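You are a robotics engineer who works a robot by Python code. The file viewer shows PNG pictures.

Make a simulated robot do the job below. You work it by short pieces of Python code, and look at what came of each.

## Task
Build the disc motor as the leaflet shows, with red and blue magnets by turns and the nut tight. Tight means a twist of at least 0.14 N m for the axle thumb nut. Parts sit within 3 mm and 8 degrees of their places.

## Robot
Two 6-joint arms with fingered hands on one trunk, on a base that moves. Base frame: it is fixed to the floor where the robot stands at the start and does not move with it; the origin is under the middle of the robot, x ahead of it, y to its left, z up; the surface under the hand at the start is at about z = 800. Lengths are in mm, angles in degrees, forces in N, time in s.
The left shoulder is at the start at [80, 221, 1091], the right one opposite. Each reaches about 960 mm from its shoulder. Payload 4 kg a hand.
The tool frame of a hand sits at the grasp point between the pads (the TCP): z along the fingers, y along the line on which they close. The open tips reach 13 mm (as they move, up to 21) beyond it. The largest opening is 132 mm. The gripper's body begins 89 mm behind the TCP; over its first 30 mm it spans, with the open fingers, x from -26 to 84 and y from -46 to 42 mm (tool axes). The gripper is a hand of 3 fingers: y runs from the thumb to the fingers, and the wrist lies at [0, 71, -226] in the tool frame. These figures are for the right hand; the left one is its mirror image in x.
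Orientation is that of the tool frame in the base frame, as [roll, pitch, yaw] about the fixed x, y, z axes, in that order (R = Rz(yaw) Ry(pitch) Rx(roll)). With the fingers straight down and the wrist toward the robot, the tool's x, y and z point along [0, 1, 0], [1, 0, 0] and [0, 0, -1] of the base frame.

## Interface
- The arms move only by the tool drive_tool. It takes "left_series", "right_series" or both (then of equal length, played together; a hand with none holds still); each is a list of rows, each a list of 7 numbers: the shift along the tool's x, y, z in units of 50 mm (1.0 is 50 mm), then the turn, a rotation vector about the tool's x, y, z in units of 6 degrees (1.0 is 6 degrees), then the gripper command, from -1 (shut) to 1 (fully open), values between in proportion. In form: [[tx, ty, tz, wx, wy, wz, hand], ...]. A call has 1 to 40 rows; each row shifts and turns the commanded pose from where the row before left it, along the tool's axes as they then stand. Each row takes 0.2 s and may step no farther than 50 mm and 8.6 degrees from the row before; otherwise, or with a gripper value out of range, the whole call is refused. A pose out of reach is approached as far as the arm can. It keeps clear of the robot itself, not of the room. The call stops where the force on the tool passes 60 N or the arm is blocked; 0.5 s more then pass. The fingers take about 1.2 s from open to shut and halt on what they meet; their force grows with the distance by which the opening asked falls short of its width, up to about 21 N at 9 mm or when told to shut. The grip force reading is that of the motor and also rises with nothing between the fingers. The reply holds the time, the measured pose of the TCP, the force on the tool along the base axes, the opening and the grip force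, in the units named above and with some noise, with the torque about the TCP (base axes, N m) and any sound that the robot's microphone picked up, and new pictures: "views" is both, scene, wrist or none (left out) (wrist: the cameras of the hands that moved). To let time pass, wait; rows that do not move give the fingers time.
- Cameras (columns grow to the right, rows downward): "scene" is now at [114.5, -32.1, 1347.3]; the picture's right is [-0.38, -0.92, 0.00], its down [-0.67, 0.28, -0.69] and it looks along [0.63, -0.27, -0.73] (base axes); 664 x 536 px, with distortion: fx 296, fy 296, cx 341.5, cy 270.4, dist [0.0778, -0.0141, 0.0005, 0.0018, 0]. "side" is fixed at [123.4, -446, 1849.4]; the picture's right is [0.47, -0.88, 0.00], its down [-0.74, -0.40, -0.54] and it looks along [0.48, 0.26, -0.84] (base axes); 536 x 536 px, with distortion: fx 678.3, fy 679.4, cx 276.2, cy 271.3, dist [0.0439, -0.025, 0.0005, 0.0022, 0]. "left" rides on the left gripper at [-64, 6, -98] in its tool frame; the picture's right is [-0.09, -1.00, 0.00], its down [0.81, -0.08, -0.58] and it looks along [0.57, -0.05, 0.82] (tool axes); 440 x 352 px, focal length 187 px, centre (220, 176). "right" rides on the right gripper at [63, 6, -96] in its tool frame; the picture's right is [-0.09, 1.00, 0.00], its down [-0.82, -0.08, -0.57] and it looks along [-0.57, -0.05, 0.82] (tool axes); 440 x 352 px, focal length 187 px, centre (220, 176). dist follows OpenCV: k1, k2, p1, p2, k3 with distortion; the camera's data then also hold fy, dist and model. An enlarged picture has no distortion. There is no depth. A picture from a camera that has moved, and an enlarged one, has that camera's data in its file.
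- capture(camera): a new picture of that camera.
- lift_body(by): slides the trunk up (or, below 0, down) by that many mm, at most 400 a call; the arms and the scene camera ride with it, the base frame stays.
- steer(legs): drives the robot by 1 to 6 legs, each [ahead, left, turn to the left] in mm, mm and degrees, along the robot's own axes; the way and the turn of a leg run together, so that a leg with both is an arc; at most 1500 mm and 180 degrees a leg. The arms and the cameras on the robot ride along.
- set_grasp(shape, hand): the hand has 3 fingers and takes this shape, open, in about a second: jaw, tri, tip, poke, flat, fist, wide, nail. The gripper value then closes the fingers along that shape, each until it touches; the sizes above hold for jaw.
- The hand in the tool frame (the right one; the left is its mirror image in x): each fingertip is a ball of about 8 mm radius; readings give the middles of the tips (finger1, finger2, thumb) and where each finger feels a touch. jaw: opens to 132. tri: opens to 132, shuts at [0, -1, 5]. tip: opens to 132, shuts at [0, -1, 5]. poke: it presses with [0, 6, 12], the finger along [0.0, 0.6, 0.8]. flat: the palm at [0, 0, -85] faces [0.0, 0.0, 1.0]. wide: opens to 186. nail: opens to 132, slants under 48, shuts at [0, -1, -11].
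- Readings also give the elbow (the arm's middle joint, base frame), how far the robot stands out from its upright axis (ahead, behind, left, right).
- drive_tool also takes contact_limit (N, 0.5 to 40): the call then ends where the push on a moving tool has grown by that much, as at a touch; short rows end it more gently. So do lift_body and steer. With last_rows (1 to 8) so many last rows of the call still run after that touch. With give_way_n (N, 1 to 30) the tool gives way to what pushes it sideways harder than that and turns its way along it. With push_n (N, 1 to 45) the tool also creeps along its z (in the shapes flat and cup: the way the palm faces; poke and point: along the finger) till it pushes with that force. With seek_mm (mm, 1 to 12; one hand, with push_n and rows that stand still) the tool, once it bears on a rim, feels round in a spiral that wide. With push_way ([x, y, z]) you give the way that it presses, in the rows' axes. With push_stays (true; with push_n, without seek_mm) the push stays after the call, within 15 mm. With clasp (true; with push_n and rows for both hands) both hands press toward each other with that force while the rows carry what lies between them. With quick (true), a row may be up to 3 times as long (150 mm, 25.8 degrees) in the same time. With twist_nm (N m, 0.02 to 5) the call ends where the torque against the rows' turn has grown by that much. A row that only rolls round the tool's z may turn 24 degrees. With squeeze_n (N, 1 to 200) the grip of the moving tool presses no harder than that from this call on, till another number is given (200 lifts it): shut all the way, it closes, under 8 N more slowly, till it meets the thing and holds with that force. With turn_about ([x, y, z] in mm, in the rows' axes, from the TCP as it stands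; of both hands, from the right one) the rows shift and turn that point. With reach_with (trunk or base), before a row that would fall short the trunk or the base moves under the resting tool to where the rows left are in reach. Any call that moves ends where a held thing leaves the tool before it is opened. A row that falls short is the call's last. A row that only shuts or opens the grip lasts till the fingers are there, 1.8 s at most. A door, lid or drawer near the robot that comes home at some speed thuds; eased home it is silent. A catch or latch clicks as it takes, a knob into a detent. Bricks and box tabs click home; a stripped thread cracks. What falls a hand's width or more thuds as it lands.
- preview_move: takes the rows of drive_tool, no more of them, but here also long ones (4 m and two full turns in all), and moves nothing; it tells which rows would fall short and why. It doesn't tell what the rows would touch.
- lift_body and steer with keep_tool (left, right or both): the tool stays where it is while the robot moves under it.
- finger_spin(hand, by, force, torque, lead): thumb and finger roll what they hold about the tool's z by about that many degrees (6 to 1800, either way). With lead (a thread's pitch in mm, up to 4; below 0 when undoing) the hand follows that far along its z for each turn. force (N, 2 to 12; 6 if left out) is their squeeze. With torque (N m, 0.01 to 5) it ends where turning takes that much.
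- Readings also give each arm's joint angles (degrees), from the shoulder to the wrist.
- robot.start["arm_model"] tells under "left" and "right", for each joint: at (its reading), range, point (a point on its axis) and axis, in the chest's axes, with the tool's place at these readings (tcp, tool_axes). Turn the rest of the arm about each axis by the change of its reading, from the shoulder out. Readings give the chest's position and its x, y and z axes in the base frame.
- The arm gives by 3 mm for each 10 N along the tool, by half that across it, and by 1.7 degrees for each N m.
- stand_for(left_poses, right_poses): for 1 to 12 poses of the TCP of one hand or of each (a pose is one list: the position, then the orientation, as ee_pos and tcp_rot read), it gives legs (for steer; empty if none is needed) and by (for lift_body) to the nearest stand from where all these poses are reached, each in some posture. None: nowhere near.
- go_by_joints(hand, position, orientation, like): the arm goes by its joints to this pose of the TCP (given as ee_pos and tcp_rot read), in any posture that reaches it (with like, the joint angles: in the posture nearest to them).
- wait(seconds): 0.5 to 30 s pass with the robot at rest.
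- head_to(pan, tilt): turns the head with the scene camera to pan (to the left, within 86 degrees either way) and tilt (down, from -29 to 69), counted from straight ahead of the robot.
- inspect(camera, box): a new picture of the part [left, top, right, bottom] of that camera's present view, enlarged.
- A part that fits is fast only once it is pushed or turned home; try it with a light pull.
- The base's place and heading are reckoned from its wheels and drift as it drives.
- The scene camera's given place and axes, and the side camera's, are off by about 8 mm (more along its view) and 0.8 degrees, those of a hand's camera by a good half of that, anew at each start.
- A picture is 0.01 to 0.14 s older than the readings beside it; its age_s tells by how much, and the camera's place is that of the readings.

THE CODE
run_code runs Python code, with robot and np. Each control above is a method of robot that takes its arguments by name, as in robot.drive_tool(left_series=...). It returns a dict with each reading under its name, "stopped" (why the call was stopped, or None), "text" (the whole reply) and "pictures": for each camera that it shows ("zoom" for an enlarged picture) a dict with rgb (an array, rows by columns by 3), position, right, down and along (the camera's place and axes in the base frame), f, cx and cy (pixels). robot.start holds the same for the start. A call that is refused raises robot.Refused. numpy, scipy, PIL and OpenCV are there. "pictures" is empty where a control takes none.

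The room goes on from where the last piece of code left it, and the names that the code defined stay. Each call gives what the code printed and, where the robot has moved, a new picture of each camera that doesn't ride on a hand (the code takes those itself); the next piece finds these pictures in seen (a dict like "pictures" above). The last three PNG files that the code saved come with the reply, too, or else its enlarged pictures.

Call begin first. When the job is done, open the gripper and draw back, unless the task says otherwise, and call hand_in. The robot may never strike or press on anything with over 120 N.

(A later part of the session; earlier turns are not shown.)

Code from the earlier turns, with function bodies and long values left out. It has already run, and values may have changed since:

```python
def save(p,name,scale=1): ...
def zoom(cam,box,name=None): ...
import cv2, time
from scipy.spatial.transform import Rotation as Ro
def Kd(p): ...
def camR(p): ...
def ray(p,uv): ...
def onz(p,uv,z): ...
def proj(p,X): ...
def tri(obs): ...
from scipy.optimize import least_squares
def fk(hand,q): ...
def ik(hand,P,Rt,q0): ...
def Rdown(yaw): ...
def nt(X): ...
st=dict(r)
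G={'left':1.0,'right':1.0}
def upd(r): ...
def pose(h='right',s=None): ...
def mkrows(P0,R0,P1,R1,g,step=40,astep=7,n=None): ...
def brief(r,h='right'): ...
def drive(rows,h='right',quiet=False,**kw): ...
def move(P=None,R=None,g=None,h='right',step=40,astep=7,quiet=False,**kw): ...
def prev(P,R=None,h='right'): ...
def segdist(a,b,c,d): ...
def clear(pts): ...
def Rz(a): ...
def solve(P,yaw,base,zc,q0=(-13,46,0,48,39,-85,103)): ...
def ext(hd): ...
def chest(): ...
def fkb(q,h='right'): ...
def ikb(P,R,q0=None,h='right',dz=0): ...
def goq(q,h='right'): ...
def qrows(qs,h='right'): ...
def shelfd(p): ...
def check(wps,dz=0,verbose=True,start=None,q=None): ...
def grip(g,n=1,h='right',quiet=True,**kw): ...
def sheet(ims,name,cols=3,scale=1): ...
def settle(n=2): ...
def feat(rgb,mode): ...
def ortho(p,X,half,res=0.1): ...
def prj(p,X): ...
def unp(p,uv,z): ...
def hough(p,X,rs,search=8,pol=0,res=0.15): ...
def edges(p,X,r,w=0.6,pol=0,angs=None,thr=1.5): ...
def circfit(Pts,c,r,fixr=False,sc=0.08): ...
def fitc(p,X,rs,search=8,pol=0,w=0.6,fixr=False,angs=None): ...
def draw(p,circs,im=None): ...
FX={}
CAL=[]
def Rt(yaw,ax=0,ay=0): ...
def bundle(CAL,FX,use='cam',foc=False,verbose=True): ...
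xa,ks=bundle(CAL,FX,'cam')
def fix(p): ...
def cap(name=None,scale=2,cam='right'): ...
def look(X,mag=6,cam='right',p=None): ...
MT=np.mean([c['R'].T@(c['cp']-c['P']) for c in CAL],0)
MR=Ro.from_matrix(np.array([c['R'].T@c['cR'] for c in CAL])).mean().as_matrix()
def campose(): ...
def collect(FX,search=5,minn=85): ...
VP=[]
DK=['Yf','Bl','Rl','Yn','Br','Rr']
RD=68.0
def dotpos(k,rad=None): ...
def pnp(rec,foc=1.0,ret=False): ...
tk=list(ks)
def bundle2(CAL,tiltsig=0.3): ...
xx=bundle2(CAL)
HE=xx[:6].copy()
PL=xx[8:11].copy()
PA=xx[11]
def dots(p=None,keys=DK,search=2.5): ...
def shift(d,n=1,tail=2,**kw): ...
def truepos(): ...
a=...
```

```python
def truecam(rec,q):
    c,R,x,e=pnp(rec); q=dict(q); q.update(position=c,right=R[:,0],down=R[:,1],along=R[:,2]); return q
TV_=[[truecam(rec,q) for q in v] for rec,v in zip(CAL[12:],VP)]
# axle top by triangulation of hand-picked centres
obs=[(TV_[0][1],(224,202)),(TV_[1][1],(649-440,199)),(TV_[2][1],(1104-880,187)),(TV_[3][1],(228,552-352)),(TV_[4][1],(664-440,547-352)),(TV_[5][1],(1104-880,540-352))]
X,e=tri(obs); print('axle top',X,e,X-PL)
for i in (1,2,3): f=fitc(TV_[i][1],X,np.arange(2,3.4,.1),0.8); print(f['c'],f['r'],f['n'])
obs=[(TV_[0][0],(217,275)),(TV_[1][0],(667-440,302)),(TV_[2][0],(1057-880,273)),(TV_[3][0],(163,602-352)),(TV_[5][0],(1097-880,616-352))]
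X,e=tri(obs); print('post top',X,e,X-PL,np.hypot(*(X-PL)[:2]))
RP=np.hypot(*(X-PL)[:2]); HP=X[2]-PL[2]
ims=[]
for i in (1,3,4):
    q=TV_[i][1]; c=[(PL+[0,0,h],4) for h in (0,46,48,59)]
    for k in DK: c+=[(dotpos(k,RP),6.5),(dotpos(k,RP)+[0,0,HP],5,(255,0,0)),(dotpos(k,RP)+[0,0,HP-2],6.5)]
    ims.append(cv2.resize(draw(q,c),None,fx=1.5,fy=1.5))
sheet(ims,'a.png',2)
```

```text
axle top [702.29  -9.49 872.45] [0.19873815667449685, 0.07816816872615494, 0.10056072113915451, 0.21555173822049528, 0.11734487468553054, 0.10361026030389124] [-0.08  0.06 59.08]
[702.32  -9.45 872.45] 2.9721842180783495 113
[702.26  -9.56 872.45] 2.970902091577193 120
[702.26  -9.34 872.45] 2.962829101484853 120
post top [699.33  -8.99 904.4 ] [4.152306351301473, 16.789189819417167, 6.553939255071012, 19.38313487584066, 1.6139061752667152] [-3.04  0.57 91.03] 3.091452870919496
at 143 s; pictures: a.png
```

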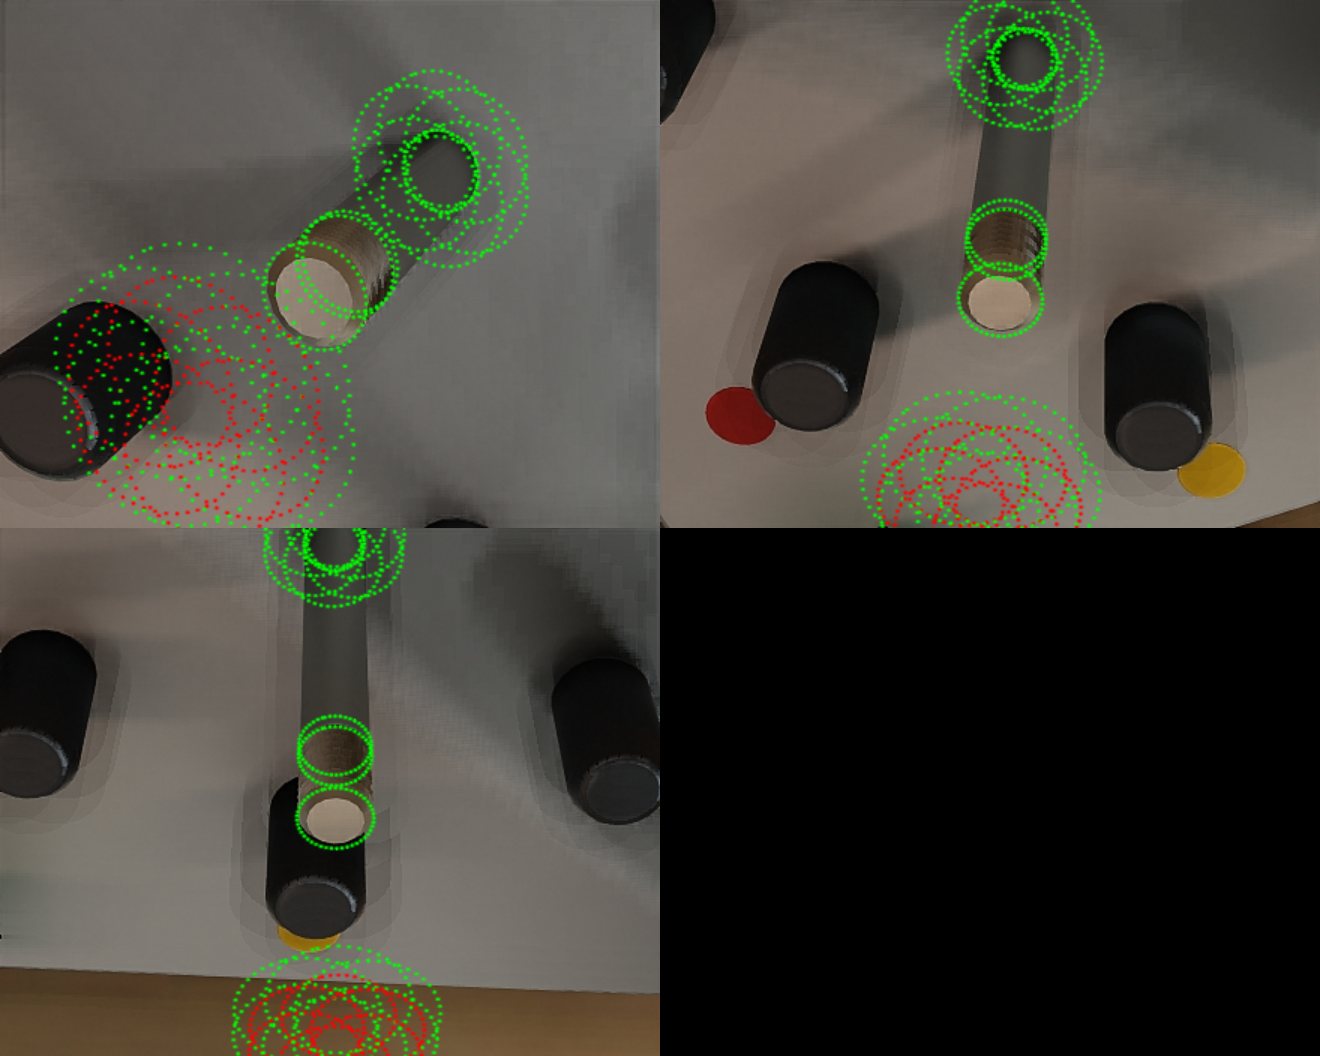

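```python
obs=[(TV_[0][0],(217,277)),(TV_[1][0],(667-440,303)),(TV_[2][0],(1057-880,275)),(TV_[3][0],(263,614-352)),(TV_[5][0],(1097-880,617-352)),(TV_[3][1],(331,641-352)),(TV_[4][1],(650-440,606-352))]
X,e=tri(obs); print('post top',X,e,X-PL,np.hypot(*(X-PL)[:2]))
RP=np.hypot(*(X-PL)[:2]); HP=X[2]-PL[2]
ims=[]
for i in (1,3,4,2):
    q=TV_[i][1]; c=[]
    for k in DK: c+=[(dotpos(k,RP),6.5),(dotpos(k,RP)+[0,0,HP],4.5,(255,0,0)),(dotpos(k,RP)+[0,0,HP-2],6.5)]
    ims.append(cv2.resize(draw(q,c),None,fx=1.5,fy=1.5))
sheet(ims,'a.png',2)
```

```text
post top [662.65   7.62 835.72] [0.45753769188498034, 0.42336294005711045, 0.3092466038483126, 1.1150294046675633, 0.8891575653176029, 0.7239104117433901, 0.9811926931360956] [-39.72  17.18  22.34] 43.27409355484697
at 143 s; pictures: a.png
```

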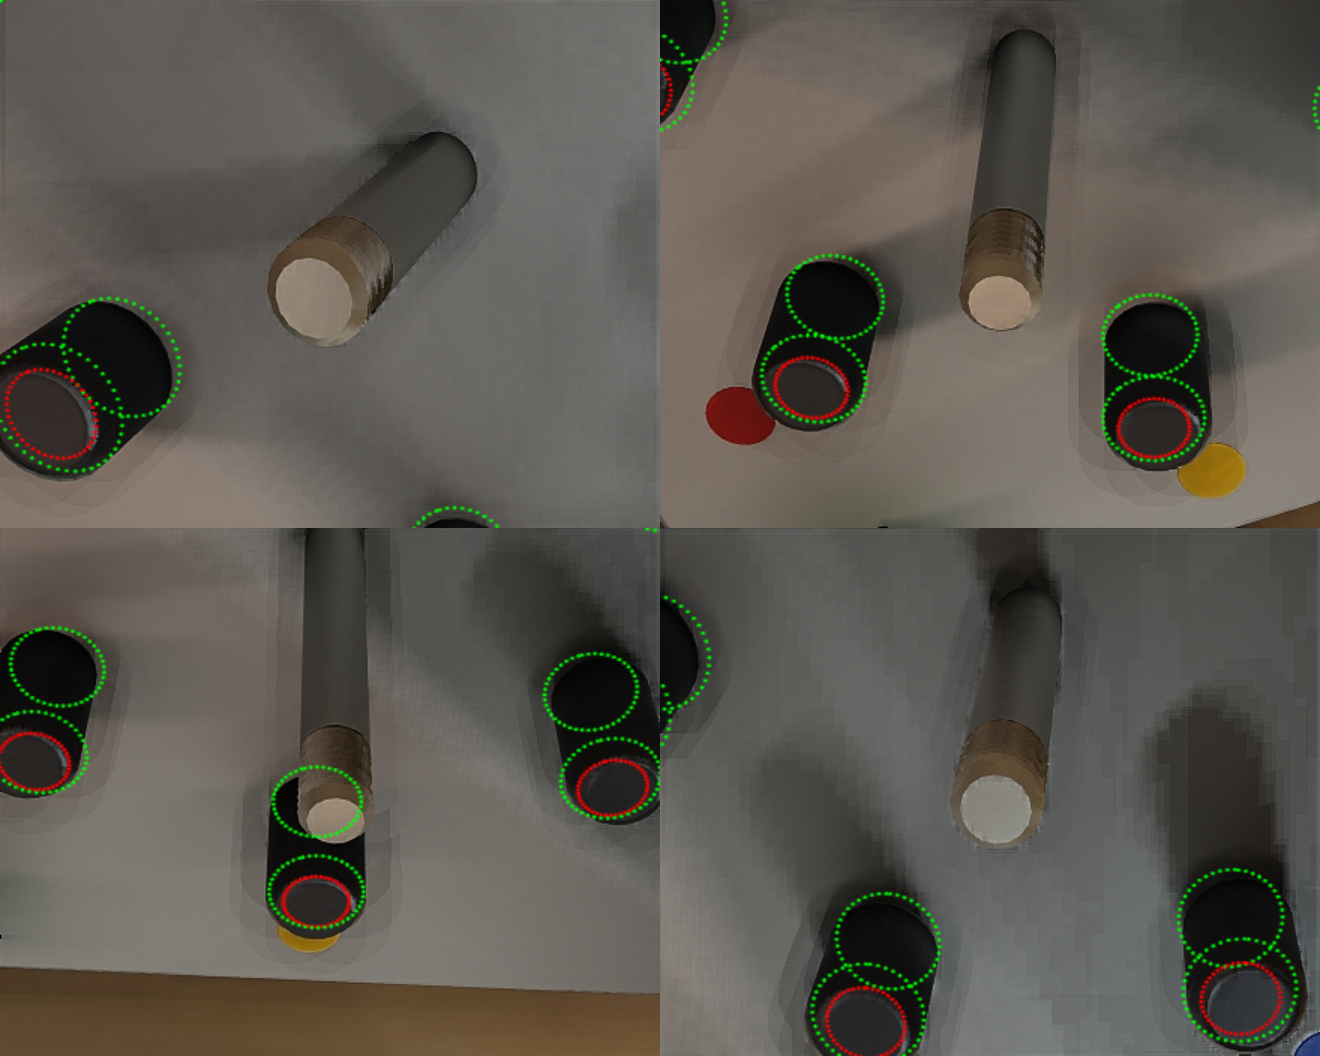

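```python
RP=44.0
def g_of(w): return float(np.clip(w/66-1,-1,1))
def toolcam(q):
    R=MR@Ro.from_rotvec(HE[3:]/100).as_matrix(); t=dict(q); t.update(position=MT+MR@HE[:3],right=R[:,0],down=R[:,1],along=R[:,2]); return t
r=move([690,-30,925],Rt(-15),step=15,quiet=True)
r=grip(g_of(28),2); tips=np.array(r['right_fingertips']); print(r['right_grip_width'],tips)
q=toolcam(zoom('right',[80,110,380,350]))
def sidev(q,x,res=0.25):
    ys=np.arange(-90,90,res); zs=np.arange(-90,25,res); yy,zz=np.meshgrid(ys,zs)
    uv=prj(q,np.c_[np.full(yy.size,x),yy.ravel(),zz.ravel()]).reshape(*yy.shape,2).astype(np.float32)
    im=cv2.remap(q['rgb'],uv[...,0],uv[...,1],cv2.INTER_LINEAR); im=(255*(im/255.)**0.55).astype(np.uint8)
    for y in range(-90,90,10): cv2.line(im,(int((y+90)/res),0),(int((y+90)/res),im.shape[0]),(0,255,255) if y==0 else (0,120,120),1)
    for z in range(-90,25,10): cv2.line(im,(0,int((z+90)/res)),(im.shape[1],int((z+90)/res)),(0,255,255) if z==0 else (0,120,120),1)
    for t in tips:
        if abs(t[0]-x)<3: cv2.circle(im,(int((t[1]+90)/res),int((t[2]+90)/res)),int(8/res),(255,0,0),1)
    return im
sheet([sidev(q,0),sidev(q,12)],'a.png',1)
q2=toolcam(zoom('right',[160,115,290,219])); im=(255*(q2['rgb']/255.)**0.55).astype(np.uint8)
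for t in tips:
    u,v=prj(q2,t)[0]; cv2.circle(im,(int(u),int(v)),int(8*q2['f']/np.linalg.norm(t-q2['position'])),(255,0,0),1)
save(im,'b.png',2)
```

```text
29.1 [[ 11.7  20.8   5.2]
 [-12.   22.7   5.2]
 [ -0.5 -23.4   3.7]]
at 147 s; pictures: scene, side, a.png, b.png
```

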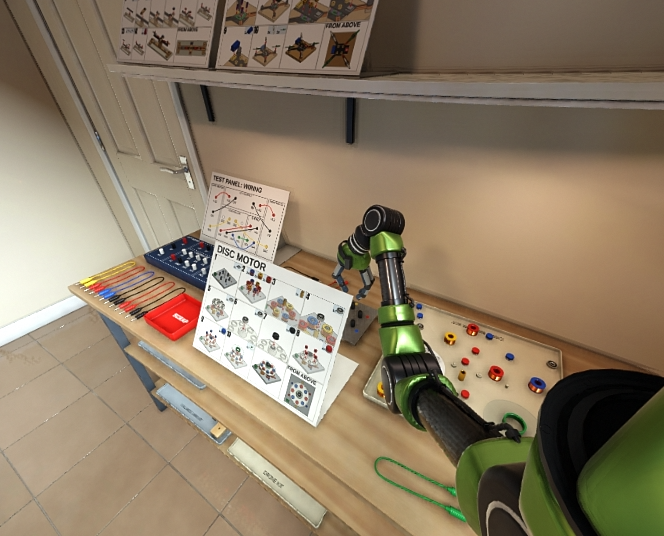

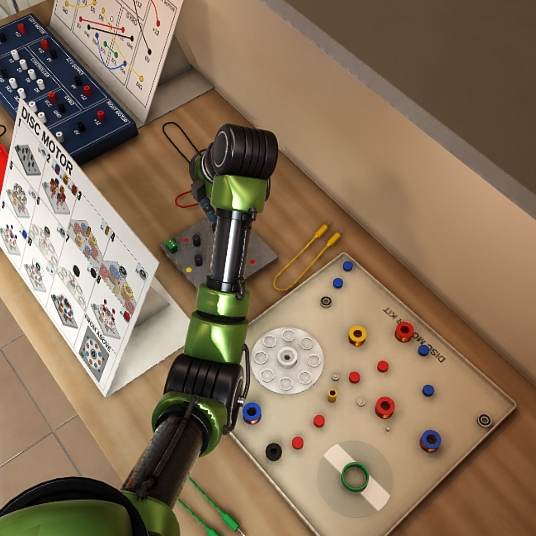

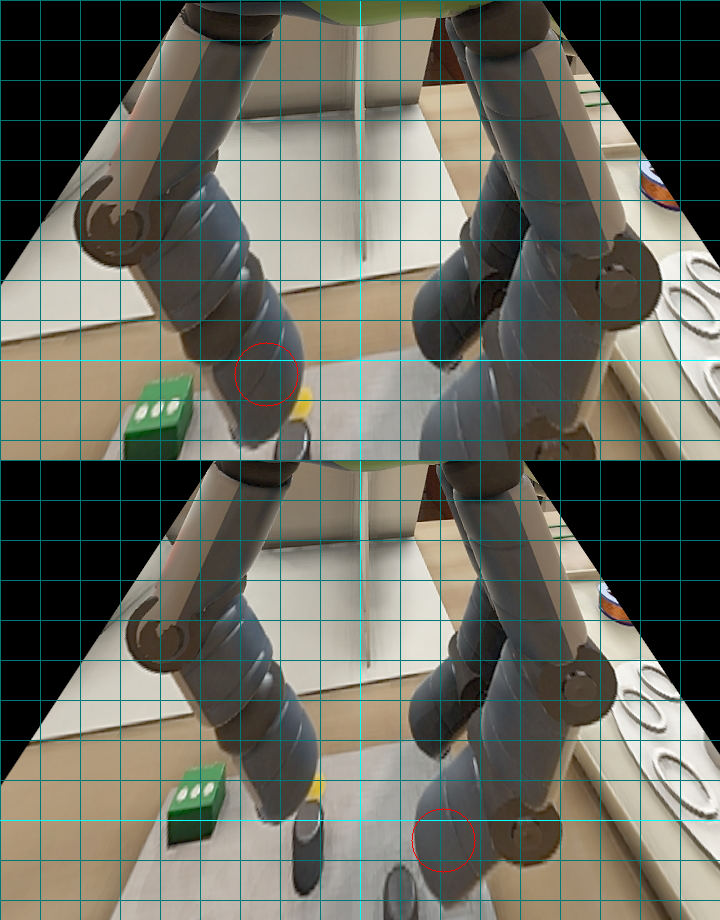

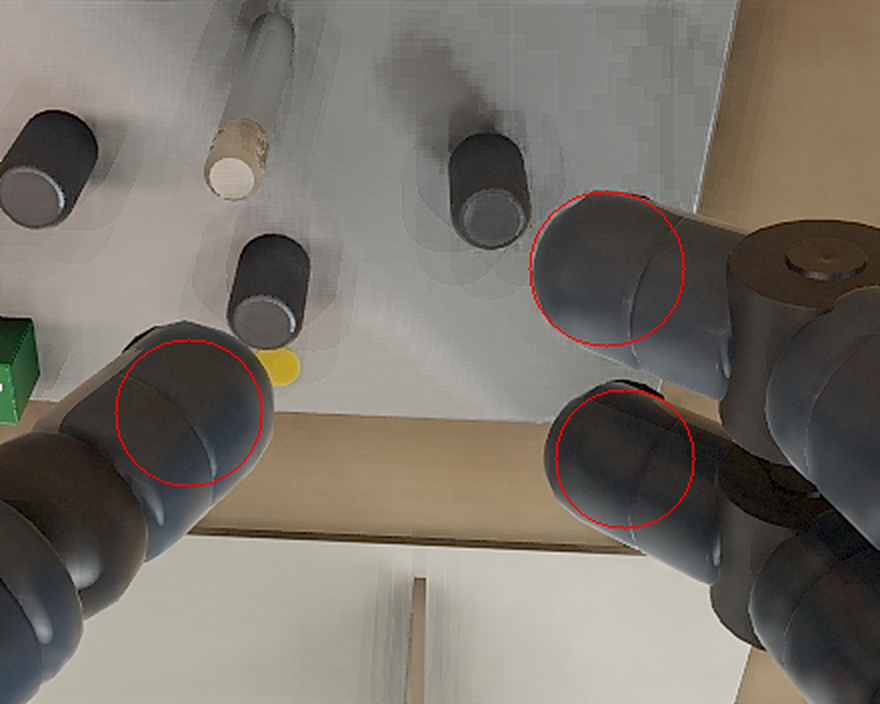

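```python
import itertools
def fingerpts(yf,yt):
    # yf: finger ball y, yt: thumb ball |y|
    out=[]
    for x,pl in ((12,[(yf,5,8.3),(yf+16,-13,9),(yf*.5+44,-43,11)]),(-12,[(yf,5,8.3),(yf+16,-13,9),(yf*.5+44,-43,11)]),(0,[(-yt,4,9),(-yt-13,-16,10),(-yt*.5-43,-46,12)])):
        pl=np.array(pl,float)
        for a,b in zip(pl[:-1],pl[1:]):
            for s in np.linspace(0,1,8): v=a+(b-a)*s; out.append([x,*v])
    return np.array(out)
def cyld(Pw,c,r,ztop):
    d=np.hypot(Pw[:,0]-c[0],Pw[:,1]-c[1])-r; h=Pw[:,2]-ztop
    return np.where((d>0)&(h>0),np.hypot(d,h),np.maximum(d,h))
def coilclear(k,yaw,placed,h=13,op=3):
    F=fingerpts(21.5+op,22.5+op); R=Rdown(yaw); Pw=dotpos(k,RP)+[0,0,h+5]+(F[:,:3]-[0,1.5,0])@R.T
    c=(cyld(Pw,PL,4,PL[2]+59)-F[:,3]).min()
    for j in DK:
        if j!=k: c=min(c,(cyld(Pw,dotpos(j,RP),15 if j in placed else 6.5,PL[2]+22 if j not in placed else PL[2]+20)-F[:,3]).min())
    return c
yaws=np.arange(-45,21,2.5); TB={}
for k in DK:
    i=DK.index(k); nb=[DK[(i+1)%6],DK[i-1]]
    for pl in ([],nb[:1],nb[1:],nb):
        cs=np.array([coilclear(k,y,pl) for y in yaws]); TB[k,frozenset(pl)]=(cs.max(),yaws[cs.argmax()]); 
        print(k,pl,cs.max().round(1),yaws[cs.argmax()],'ok:',yaws[cs>1.5][[0,-1]] if (cs>1.5).any() else None)
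best=[]
for o in itertools.permutations(DK):
    v=[]
    for n,k in enumerate(o):
        i=DK.index(k); v.append(TB[k,frozenset(set(o[:n])&{DK[(i+1)%6],DK[i-1]})])
    best.append((sorted(round(a[0],1) for a in v),o,[a[1] for a in v]))
best.sort(reverse=True); print(best[:3])
```

```text
Yf [] 0.6 -12.5 ok: None
Yf ['Bl'] -3.0 -22.5 ok: None
Yf ['Rr'] -2.0 20.0 ok: None
Yf ['Bl', 'Rr'] -6.3 -12.5 ok: None
Bl [] 0.3 7.5 ok: None
Bl ['Rl'] 0.3 7.5 ok: None
Bl ['Yf'] -5.5 7.5 ok: None
Bl ['Rl', 'Yf'] -5.5 7.5 ok: None
Rl [] -2.5 7.5 ok: None
Rl ['Yn'] -2.5 7.5 ok: None
Rl ['Bl'] -2.5 7.5 ok: None
Rl ['Yn', 'Bl'] -2.5 7.5 ok: None
Yn [] 0.7 -32.5 ok: None
Yn ['Br'] -3.0 -42.5 ok: None
Yn ['Rl'] 0.3 7.5 ok: None
Yn ['Br', 'Rl'] -5.5 7.5 ok: None
Br [] 7.0 -25.0 ok: [-32.5 -15. ]
Br ['Rr'] 7.0 -25.0 ok: [-32.5 -15. ]
Br ['Yn'] 2.2 -30.0 ok: [-32.5 -30. ]
Br ['Rr', 'Yn'] 2.2 -30.0 ok: [-32.5 -30. ]
Rr [] 7.2 -22.5 ok: [-32.5 -15. ]
Rr ['Yf'] 1.9 -15.0 ok: [-17.5 -15. ]
Rr ['Br'] 7.2 -22.5 ok: [-32.5 -15. ]
Rr ['Yf', 'Br'] 1.9 -15.0 ok: [-17.5 -15. ]
[([np.float64(-3.0), np.float64(-2.5), np.float64(0.3), np.float64(0.7), np.float64(1.9), np.float64(2.2)], ('Yn', 'Rl', 'Br', 'Bl', 'Yf', 'Rr'), [np.float64(-32.5), np.float64(7.5), np.float64(-30.0), np.float64(7.5), np.float64(-22.5), np.float64(-15.0)]), ([np.float64(-3.0), np.float64(-2.5), np.float64(0.3), np.float64(0.7), np.float64(1.9), np.float64(2.2)], ('Yn', 'Rl', 'Bl', 'Yf', 'Rr', 'Br'), [np.float64(-32.5), np.float64(7.5), np.float64(7.5), np.float64(-22.5), np.float64(-15.0), np.float64(-30.0)]), ([np.float64(-3.0), np.float64(-2.5), np.float64(0.3), np.float64(0.7), np.float64(1.9), np.float64(2.2)], ('Yn', 'Rl', 'Bl', 'Yf', 'Br', 'Rr'), [np.float64(-32.5), np.float64(7.5), np.float64(7.5), np.float64(-22.5), np.float64(-30.0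), np.float64(-15.0)])]
at 147 s; pictures: none, as the robot has not moved
```

```python
for h in (17,20,23):
    TB={}
    for k in DK:
        i=DK.index(k); nb=[DK[(i+1)%6],DK[i-1]]
        for pl in ([],nb[:1],nb[1:],nb):
            cs=np.array([coilclear(k,y,pl,h) for y in yaws]); TB[k,frozenset(pl)]=(cs.max(),yaws[cs.argmax()])
    best=[]
    for o in itertools.permutations(DK):
        v=[]
        for n,k in enumerate(o):
            i=DK.index(k); v.append(TB[k,frozenset(set(o[:n])&{DK[(i+1)%6],DK[i-1]})])
        best.append((sorted(round(float(a[0]),1) for a in v),o,[(round(float(a[0]),1),float(a[1])) for a in v]))
    best.sort(reverse=True); print(h,best[0])
for k,pl in (('Rl',[]),('Bl',[]),('Yn',[]),('Yf',[])):
    print(k,[(int(y),round(float(coilclear(k,y,pl,20)),1)) for y in range(-60,50,10)])
for k in DK:
    print(k,[(y,min(clear(ikb(dotpos(k,RP)+[0,0,20],Rdown(y))[2])),round(ikb(dotpos(k,RP)+[0,0,75],Rdown(y))[1])) for y in (-55,-45,-30,-15,0,15,25)])
```

```text
17 ([-0.6, -0.6, 2.5, 2.5, 2.6, 2.9], ('Rl', 'Yn', 'Br', 'Bl', 'Yf', 'Rr'), [(-0.6, -45.0), (2.5, 7.5), (2.9, -30.0), (2.5, 7.5), (-0.6, -45.0), (2.6, -17.5)])
20 ([1.4, 1.4, 3.2, 3.4, 4.2, 4.2], ('Rl', 'Yn', 'Br', 'Bl', 'Yf', 'Rr'), [(1.4, -45.0), (4.2, 7.5), (3.4, -30.0), (4.2, 7.5), (1.4, -45.0), (3.2, -17.5)])
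23 ([3.4, 3.4, 3.4, 3.8, 5.9, 5.9], ('Rl', 'Yn', 'Br', 'Bl', 'Yf', 'Rr'), [(3.4, -45.0), (5.9, 7.5), (3.4, -30.0), (5.9, 7.5), (3.4, -45.0), (3.8, -17.5)])
Rl [(-60, 2.1), (-50, 3.2), (-40, 0.1), (-30, -0.8), (-20, -5.4), (-10, -12.2), (0, -6.6), (10, -4.4), (20, -11.7), (30, -7.7), (40, -0.6)]
Bl [(-60, -6.6), (-50, -4.4), (-40, -11.7), (-30, -7.7), (-20, -0.6), (-10, -0.4), (0, 2.1), (10, 3.2), (20, 0.1), (30, -0.8), (40, 0.8)]
Yn [(-60, -0.5), (-50, -0.9), (-40, 1.2), (-30, 1.7), (-20, -0.5), (-10, -0.4), (0, 2.1), (10, 3.2), (20, 0.1), (30, -0.8), (40, -5.4)]
Yf [(-60, 2.1), (-50, 3.2), (-40, 0.1), (-30, -0.8), (-20, 0.8), (-10, 2.2), (0, -0.5), (10, -0.9), (20, 1.2), (30, 5.0), (40, 5.6)]
Yf [(-55, 106, 0), (-45, 113, 0), (-30, 123, 0), (-15, 129, 0), (0, 131, 0), (15, 127, 0), (25, 122, 0)]
Bl [(-55, 79, 0), (-45, 86, 0), (-30, 95, 0), (-15, 102, 0), (0, 103, 0), (15, 99, 0), (25, 94, 0)]
Rl [(-55, 58, 2), (-45, 65, 0), (-30, 76, 0), (-15, 85, 0), (0, 90, 0), (15, 91, 0), (25, 88, 0)]
Yn [(-55, 57, 2), (-45, 66, 0), (-30, 78, 0), (-15, 89, 0), (0, 97, 0), (15, 100, 0), (25, 100, 12)]
Br [(-55, 83, 0), (-45, 93, 0), (-30, 106, 0), (-15, 118, 0), (0, 125, 0), (15, 129, 6), (25, 129, 27)]
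Rr [(-55, 111, 0), (-45, 120, 0), (-30, 132, 0), (-15, 141, 0), (0, 145, 0), (15, 146, 0), (25, 144, 18)]
at 147 s; pictures: none, as the robot has not moved
```

```python
HUB=np.array([690,-140,930.])
def trunk(z):
    d=z-st['chest position'][2]
    if abs(d)>8:
        r=upd(robot.lift_body(by=float(d),keep_tool='right'))
        if r['stopped']: print('trunk',r['stopped'])
def safe_move(P,R,step=30,astep=5,g=None,**kw):
    o=check([(P,R)],verbose=False)
    assert o['err']<1.5 and o['leaf']>55 and o['hand']>45 and o['shelf']>75 and o['elbz']>900 and o['wall']>12,o
    r=move(P,R,g=g,step=step,astep=astep,quiet=True,**kw)
    assert not r['stopped'],r['stopped']
    return r
def to_tray():
    P,R=pose()
    if P[2]<905: safe_move([P[0],P[1],915],R,step=15)
    safe_move(HUB,Rt(-30)); trunk(1390)
def to_plate(z=1185):
    P,R=pose()
    if P[2]<895: safe_move([P[0],P[1],905],R,step=15)
    safe_move(HUB,Rt(-30)); trunk(z)
to_tray(); safe_move([600,-350,975],Rt(-50)); grip(1,2); settle()
p=cap(); 
def mosaic(mag=3,rows=None):
    W,H=440,352; tiles=[]
    for i in range(mag if rows is None else rows):
        tiles.append([zoom('right',[j*W/mag,i*H/mag,(j+1)*W/mag,(i+1)*H/mag]) for j in range(mag)])
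    q=dict(tiles[0][0]); q['rgb']=np.vstack([np.hstack([t['rgb'] for t in r]) for r in tiles]); return fix(q)
M=mosaic(3)
def mapim(M,c,half,res,z):
    im=ortho(M,np.array([c[0],c[1],z]),half,res); im=np.ascontiguousarray(im)
    for x in range(int((c[0]-half)//50+1)*50,int(c[0]+half),50):
        u=int((x-c[0]+half)/res); cv2.line(im,(u,0),(u,12),(255,255,255),1); cv2.putText(im,str(x),(u+2,24),0,.45,(255,255,255),1)
    for y in range(int((c[1]-half)//50+1)*50,int(c[1]+half),50):
        v=int((c[1]+half-y)/res); cv2.line(im,(0,v),(12,v),(255,255,255),1); cv2.putText(im,str(y),(14,v+4),0,.45,(255,255,255),1)
    return im
save(mapim(M,(590,-340),270,0.5,812),'a.png')
```

```text
at 155 s; pictures: scene, side, a.png
```

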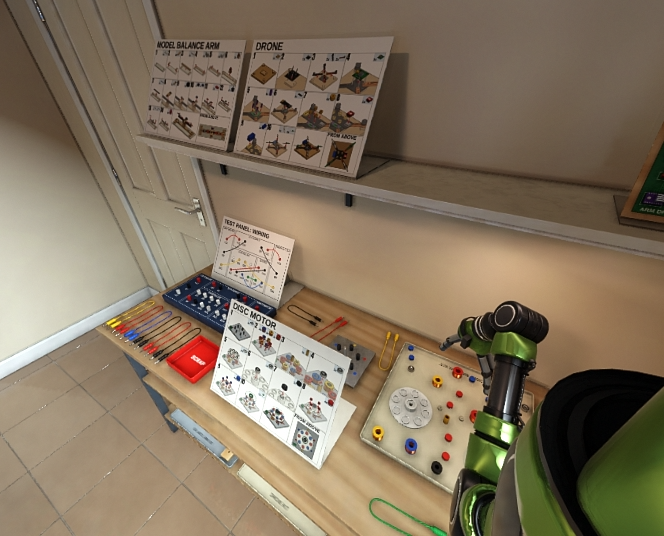

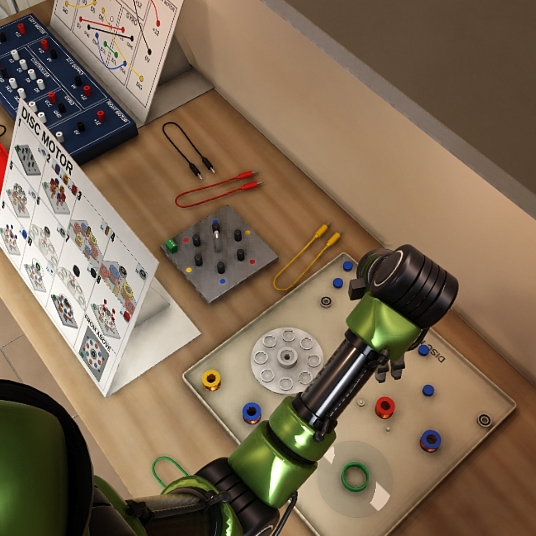

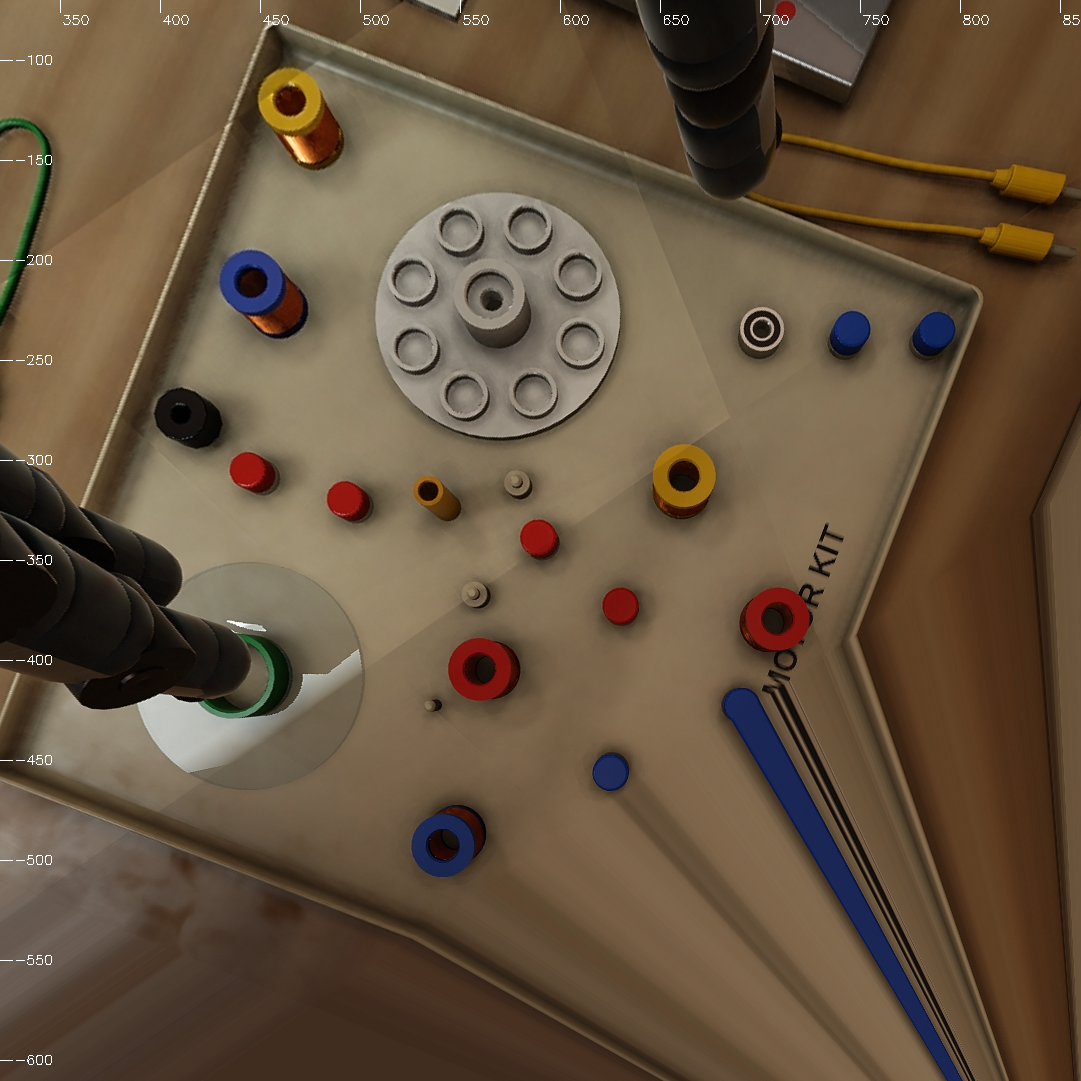

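```python
ZF=805.4
OB=dict(coilY1=[473,-135,15,20],coilB1=[453.7,-220.4,15,20],coilY2=[659.8,-312.5,15,20],coilR2=[562.7,-404.6,15,20],coilR1=[705,-380,15,20],coilB2=[545,-489,15,20],
 magR1=[447,-307,9,9],magR2=[495,-321,9,9],magR3=[590,-340,9,9],magR4=[630,-373,9,9],magB1=[786,-237,9,9],magB2=[745,-236,9,9],magB3=[690,-423,9,9],magB4=[626,-456,9,9],
 peg1=[579,-312,7,12],peg2=[558,-368,7,12],peg3=[537,-423,3,12],nut=[416,-280,13,12],spacer=[540.1,-321.6,7,25],bear1=[699.3,-234.5,11,7],bear2=[621,-553,11,7],
 rotor=[566.7,-225.5,17,19],rotord=[566.7,-225.5,61,7],cover=[445,-407,21,12],coverd=[445,-407,57,2])
TC=np.array([[455,-82],[811,-215],[675,-590],[315,-455.]])
def trayclear(k,yaw,ztcp,yf,yt,yc=1.5):
    F=fingerpts(yf,yt); Pw=np.array([*OB[k][:2],ztcp])+(F[:,:3]-[0,yc,0])@Rdown(yaw).T; c=99
    for j,o in OB.items():
        if not j.startswith(k): c=min(c,(cyld(Pw,o,o[2],ZF+o[3])-F[:,3]).min())
    for a,b in zip(TC,np.roll(TC,-1,0)):
        t=(b-a)/np.linalg.norm(b-a); d=(Pw[:,:2]-a)@np.array([t[1],-t[0]])-3; h=np.maximum(Pw[:,2]-(ZF+12),0)
        c=min(c,(np.where(d>0,np.hypot(d,h),h)-F[:,3]).min())
    return c
def yawopts(k,ztcp,yf,yt):
    out=[]
    for yaw in range(-120,40,10):
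        P=np.array([*OB[k][:2],ztcp]); R=Rdown(yaw); q,e,pts=ikb(P+[0,0,80],R,(45,25,0,95,30,-90,130))
        if e>1: continue
        o=check([(P,R)],verbose=False,start=(P+[0,0,80],R),q=q)
        if o['err']<1 and o['marg']>2: out.append((yaw,round(float(trayclear(k,yaw,ztcp,yf,yt)),1),round(o['wall'])))
    print(k,out); return out
for k in OB:
    if k.startswith('coil'): yawopts(k,825,29,30)
CT=lambda: MT+MR@HE[:3]
def tp(p):
    cp,cR=p['raw']; R=cR@MR.T; return cp-R@MT,R
def locate(X,r,pol=0,search=5,name=None,tol=.06,p=None,minn=45):
    p=p or cap(); X=np.array(X,float); dep=(X-p['position'])@p['along']
    mag=min(6,max(1.5,352/(187*(2*r+2*search+8)/dep))); q=look(X,mag,p=p)
    f=fitc(q,X,r*np.arange(1-tol,1+tol+.001,.02),search,pol)
    assert f and f['n']>minn,('no fit',f and f['n'])
    c=q['position']+(f['c']-q['position'])*r/f['r']; P,R=tp(q)
    if name: save(draw(q,[(f['c'],f['r'])]),name,1.5)
    return dict(c=c,t=R.T@(c-P),n=f['n'],rms=f['rms'],q=q,P=P,R=R,f=f)
k='coilR2'; X=np.array([*OB[k][:2],825.4])
grip(g_of(46),1)
safe_move(X+[0,0,70],Rt(-50)); safe_move(X+[0,0,30],Rt(-50),step=15); settle()
L=locate(X,14.91,name='a.png'); print(L['c'],L['t'],L['n'],L['rms'])
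```

```text
coilY1 [(-60, -2.0, 342), (-50, 0.6, 338), (-40, 1.9, 335), (-30, 0.7, 336), (-20, 0.4, 337), (-10, 0.8, 335), (0, 2.0, 336), (10, 4.1, 340)]
coilB1 [(-70, 6.0, 335), (-60, 8.2, 328), (-50, 11.3, 323), (-40, 15.0, 320), (-30, 16.3, 321), (-20, 14.3, 322), (-10, 14.3, 320), (0, 16.3, 321)]
coilY2 [(-80, 22.6, 113), (-70, 22.8, 109), (-60, 19.3, 102), (-50, 17.1, 97), (-40, 16.9, 95), (-30, 18.7, 95), (-20, 18.1, 96), (-10, 16.8, 94), (0, 17.4, 96), (10, 16.5, 99)]
coilR2 [(-90, -3.8, 161), (-80, -5.7, 168), (-70, -5.3, 164), (-60, -1.1, 156), (-50, -0.5, 152), (-40, -4.9, 149), (-30, -5.7, 149), (-20, -4.3, 150)]
coilR1 [(-90, 2.0, 39), (-80, 4.0, 46), (-70, 7.0, 42), (-60, 3.2, 34), (-50, 0.8, 30), (-40, 0.4, 27), (-30, 2.0, 27), (-20, 4.9, 28), (-10, 2.3, 27), (0, 0.5, 28), (10, 0.6, 32), (20, 2.7, 38)]
coilB2 [(-100, 20.7, 141), (-90, 16.2, 145), (-80, 12.3, 152), (-70, 9.2, 148), (-60, 7.0, 140), (-50, 5.8, 136), (-40, 5.4, 133), (-30, 5.8, 134)]
[ 563.2  -405.24  825.22] [-0.01  1.97 31.56] 120 0.032387516161226974
at 160 s; pictures: scene, side, a.png
```

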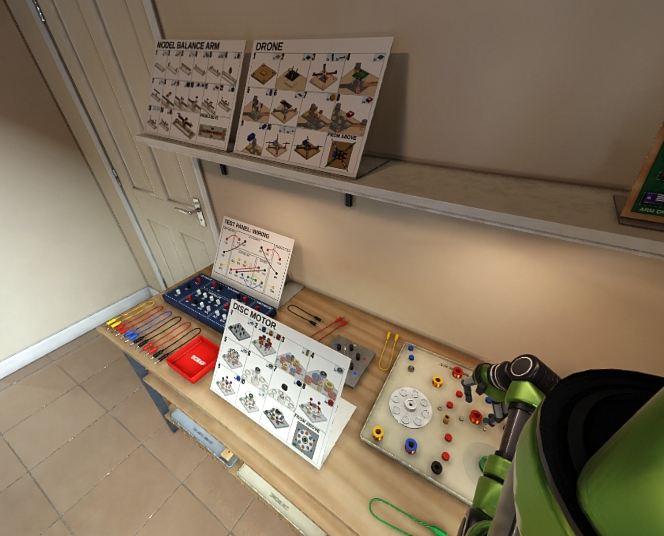

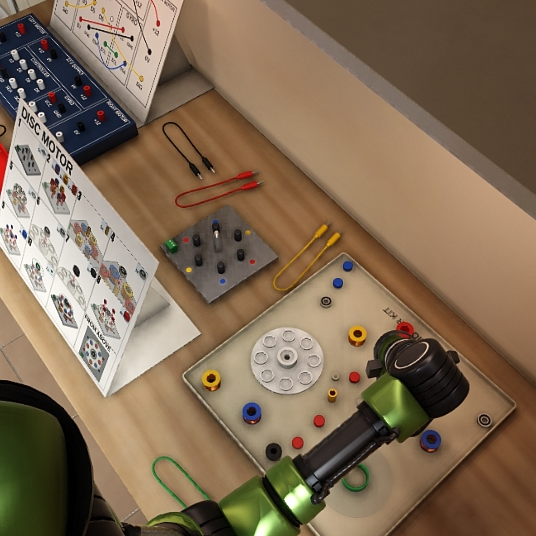

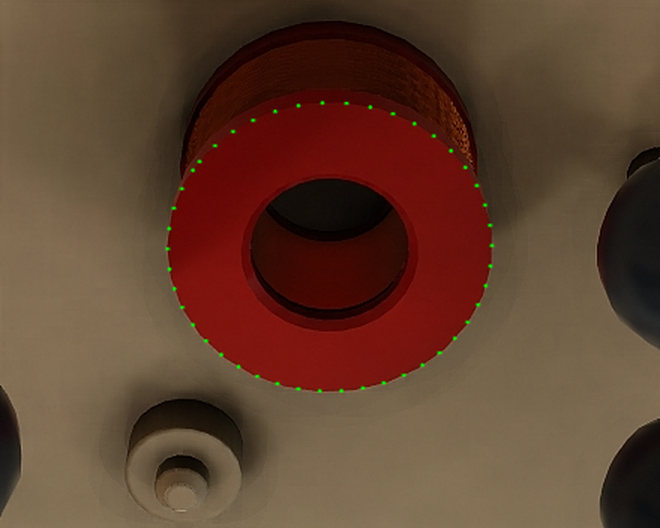

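```python
def align(X,r,tgt,pol=0,tolr=.5,it=4,search=3,zonly=None,verbose=True,minn=45):
    # bring circle centre to tool coords tgt (x,y; z if given), moving horizontally/vertically
    for i in range(it):
        L=locate(X,r,pol,search,minn=minn); X=L['c']
        d=L['c']-(L['P']+L['R']@np.array([tgt[0],tgt[1],tgt[2] if tgt[2] is not None else 0]))
        if tgt[2] is None: d[2]=0
        if verbose: print('  tool',L['t'],'n',L['n'],'d',d)
        if np.linalg.norm(d[:2])<tolr and abs(d[2])<0.7 or i==it-1: break
        shift(d,n=max(1,int(np.linalg.norm(d)/4)))
    return L
def down(dz,step=2.0,lim=4,tail=2):
    R=pose()[1]; n=max(1,int(np.ceil(abs(dz)/step))); row=[float(x) for x in (*(R.T@np.array([0,0,-dz])/50/n),0,0,0,G['right'])]
    z0=pose()[0][2]
    r=drive([row]*n+[[0,0,0,0,0,0,G['right']]]*tail,quiet=True,contact_limit=lim)
    print('  down',dz,'went',round(z0-r['right_ee_pos'][2],1),'F',r['right_ft_force'],'stop',r['stopped']); return r
grip(g_of(40),1)
safe_move(L['c']+[0,0,28],Rt(-54.4),step=10,astep=3); settle()
L=align(L['c'],14.91,(0,1.5,None))
r=down(L['t'][2]-0.0,3)
L=locate(L['c'],14.91,search=3); print(L['t'],L['n'],L['c'])
def hand(name='a.png',box=(160,115,290,219),sc=2,gam=.65):
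    q=fix(zoom('right',list(box))); 
    if name: save((255*(q['rgb']/255.)**gam).astype(np.uint8),name,sc)
    return q
hand(box=(140,105,310,241))
```

```text
tool [-0.75 -0.81 28.74] n 120 d [1.26 1.93 0.  ]
  tool [ 0.03  1.34 28.28] n 118 d [-0.03 -0.03  0.  ]
  down 28.27942972394274 went 27.8 F [-0.2, 0.1, -0.6] stop None
[ 1.14  2.12 -0.18] 115 [ 561.42 -405.27  825.11]
at 166 s; pictures: scene, side, a.png
```

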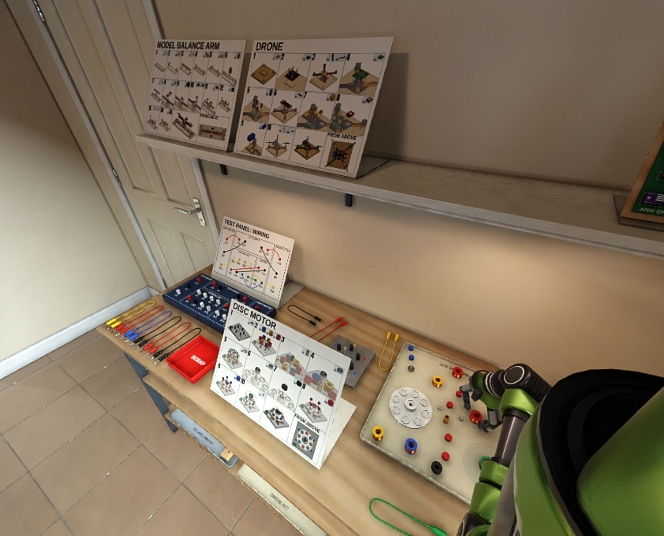

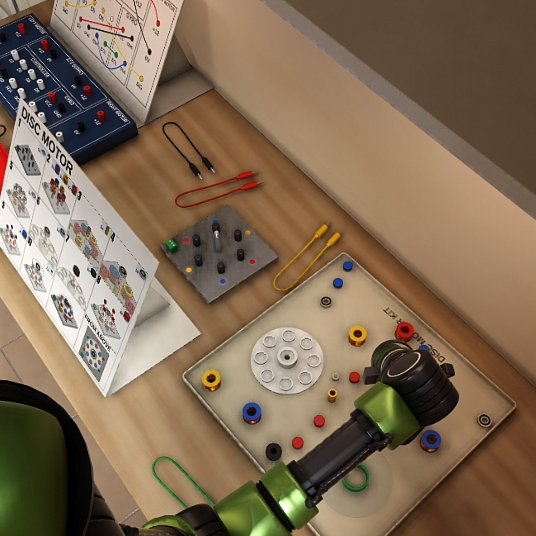

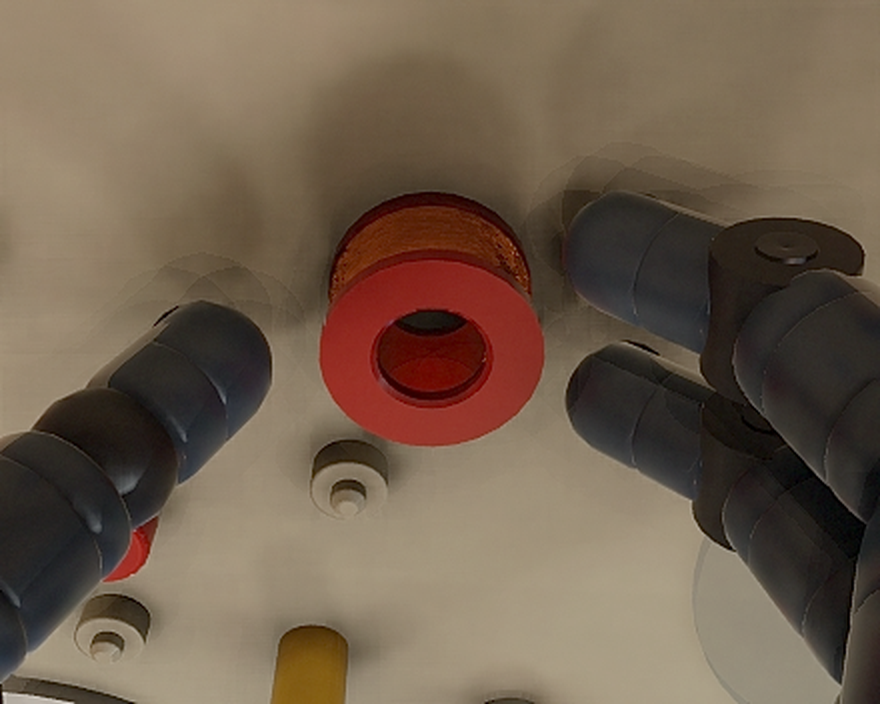

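```python
def fit3d(q,c0,circs,pol=0,ax0=None,w=0.5,name=None):
    # circs: list of (r, axial offset, pol). returns centre and axis (base frame by q's pose)
    ax=np.array([0,0,1.]) if ax0 is None else np.array(ax0); c=np.array(c0,float); info=None
    for ww in (w,0.3,0.25):
        Rl=Ro.align_vectors([ax],[[0,0,1]])[0].as_matrix()
        ql=dict(q); ql.update(position=Rl.T@(q['position']-c),right=Rl.T@q['right'],down=Rl.T@q['down'],along=Rl.T@q['along'])
        E=[]
        for r,h,*pl in circs:
            uv=edges(ql,np.array([0,0,h]),r,ww,pl[0] if pl else 0); E.append(np.c_[(uv[:,0]+.5-q['cx'])/q['f'],(uv[:,1]+.5-q['cy'])/q['f'],np.ones(len(uv))]@camR(ql).T)
        def res(x):
            Rx=Ro.from_rotvec([x[3]/30,x[4]/30,0]).as_matrix(); o=Rx.T@(ql['position']-x[:3]); out=[]
            for (r,h,*_),d in zip(circs,E):
                d=d@Rx; W=o+d*((h-o[2])/d[:,2])[:,None]; out.append(np.hypot(W[:,0],W[:,1])-r)
            return np.concatenate(out)
        s=least_squares(res,np.zeros(5),loss='cauchy',f_scale=0.06); c=c+Rl@s.x[:3]; ax=Rl@Ro.from_rotvec([s.x[3]/30,s.x[4]/30,0]).as_matrix()[:,2]
        e=res(s.x); info=(int((abs(e)<.15).sum()),round(float(e[abs(e)<.15].std()),3))
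    if name:
        save(draw(ql,[(np.array([0,0,h]),r) for r,h,*_ in circs]),name,1.5)
    return c,ax,info
def inhand(t0,r,circs=None,pol=0,search=4,name=None,minn=40):
    p=cap(); P,R=tp(p); L=locate(P+R@np.array(t0,float),r,pol,search,p=p,minn=minn)
    c,ax,info=fit3d(L['q'],L['c'],circs or [(r,0,pol)],name=name)
    t=L['R'].T@(c-L['P']); at=L['R'].T@ax
    print('  inhand flat',L['t'],'3d',t,'tilt(tool x,y) deg',np.degrees(at[:2]),'world tilt',np.degrees(ax[:2]),info)
    return t,at,L
L=align(L['c'],14.91,(0,1.5,None),it=2)
inhand(L['t'],14.91)
r=grip(-1,1,squeeze_n=8); r=settle(2); brief(r); print(r['right_fingertips'])
inhand(L['t'],14.91)
r=shift([0,0,12],n=4); brief(r)
t,at,L=inhand(L['t'],14.91,name='b.png'); hand(box=(140,105,310,241))
```

```text
tool [ 1.14  2.12 -0.2 ] n 116 d [ 0.16 -1.28  0.  ]
  tool [-0.14  1.17 -0.48] n 116 d [0.18 0.31 0.  ]
  inhand flat [-0.15  1.18 -0.46] 3d [-0.14  1.18 -0.47] tilt(tool x,y) deg [-0.17  0.3 ] world tilt [-0.01  0.01] (116, 0.034)
t 168.3 pos [563.8, -404.0, 824.9] rot [179.7, 0.2, -54.2] F [1.1, 0.7, 0.0] M [-0.01, 0.0, 0.01] w 22.4 gf 7.8 stop None
   > right_touch: [[8.2, 13.3, 4.7], [-9.1, 13.5, 4.4], [1.1, -12.9, 4.5]]
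[[12.4, 17.4, 4.6], [-12.1, 18.8, 5.4], [-0.6, -20.4, 3.9]]
  inhand flat [ 0.02  1.45 -1.45] 3d [-0.11  1.51 -1.23] tilt(tool x,y) deg [0.15 1.53] world tilt [-0.91 -1.04] (106, 0.036)
t 169.6 pos [564.5, -403.7, 835.7] rot [179.7, 0.2, -54.2] F [-0.2, 0.5, -1.1] M [0.02, 0.0, -0.03] w 22.4 gf 7.9 stop None
   > right_touch: [[8.4, 12.8, 4.9], [-9.3, 14.2, 4.3], [1.0, -13.1, 4.7]]
  inhand flat [ 0.08  1.44 -1.54] 3d [-0.07  1.51 -1.29] tilt(tool x,y) deg [0.06 1.55] world tilt [-0.88 -0.94] (104, 0.04)
at 170 s; pictures: scene, side, b.png, a.png
```

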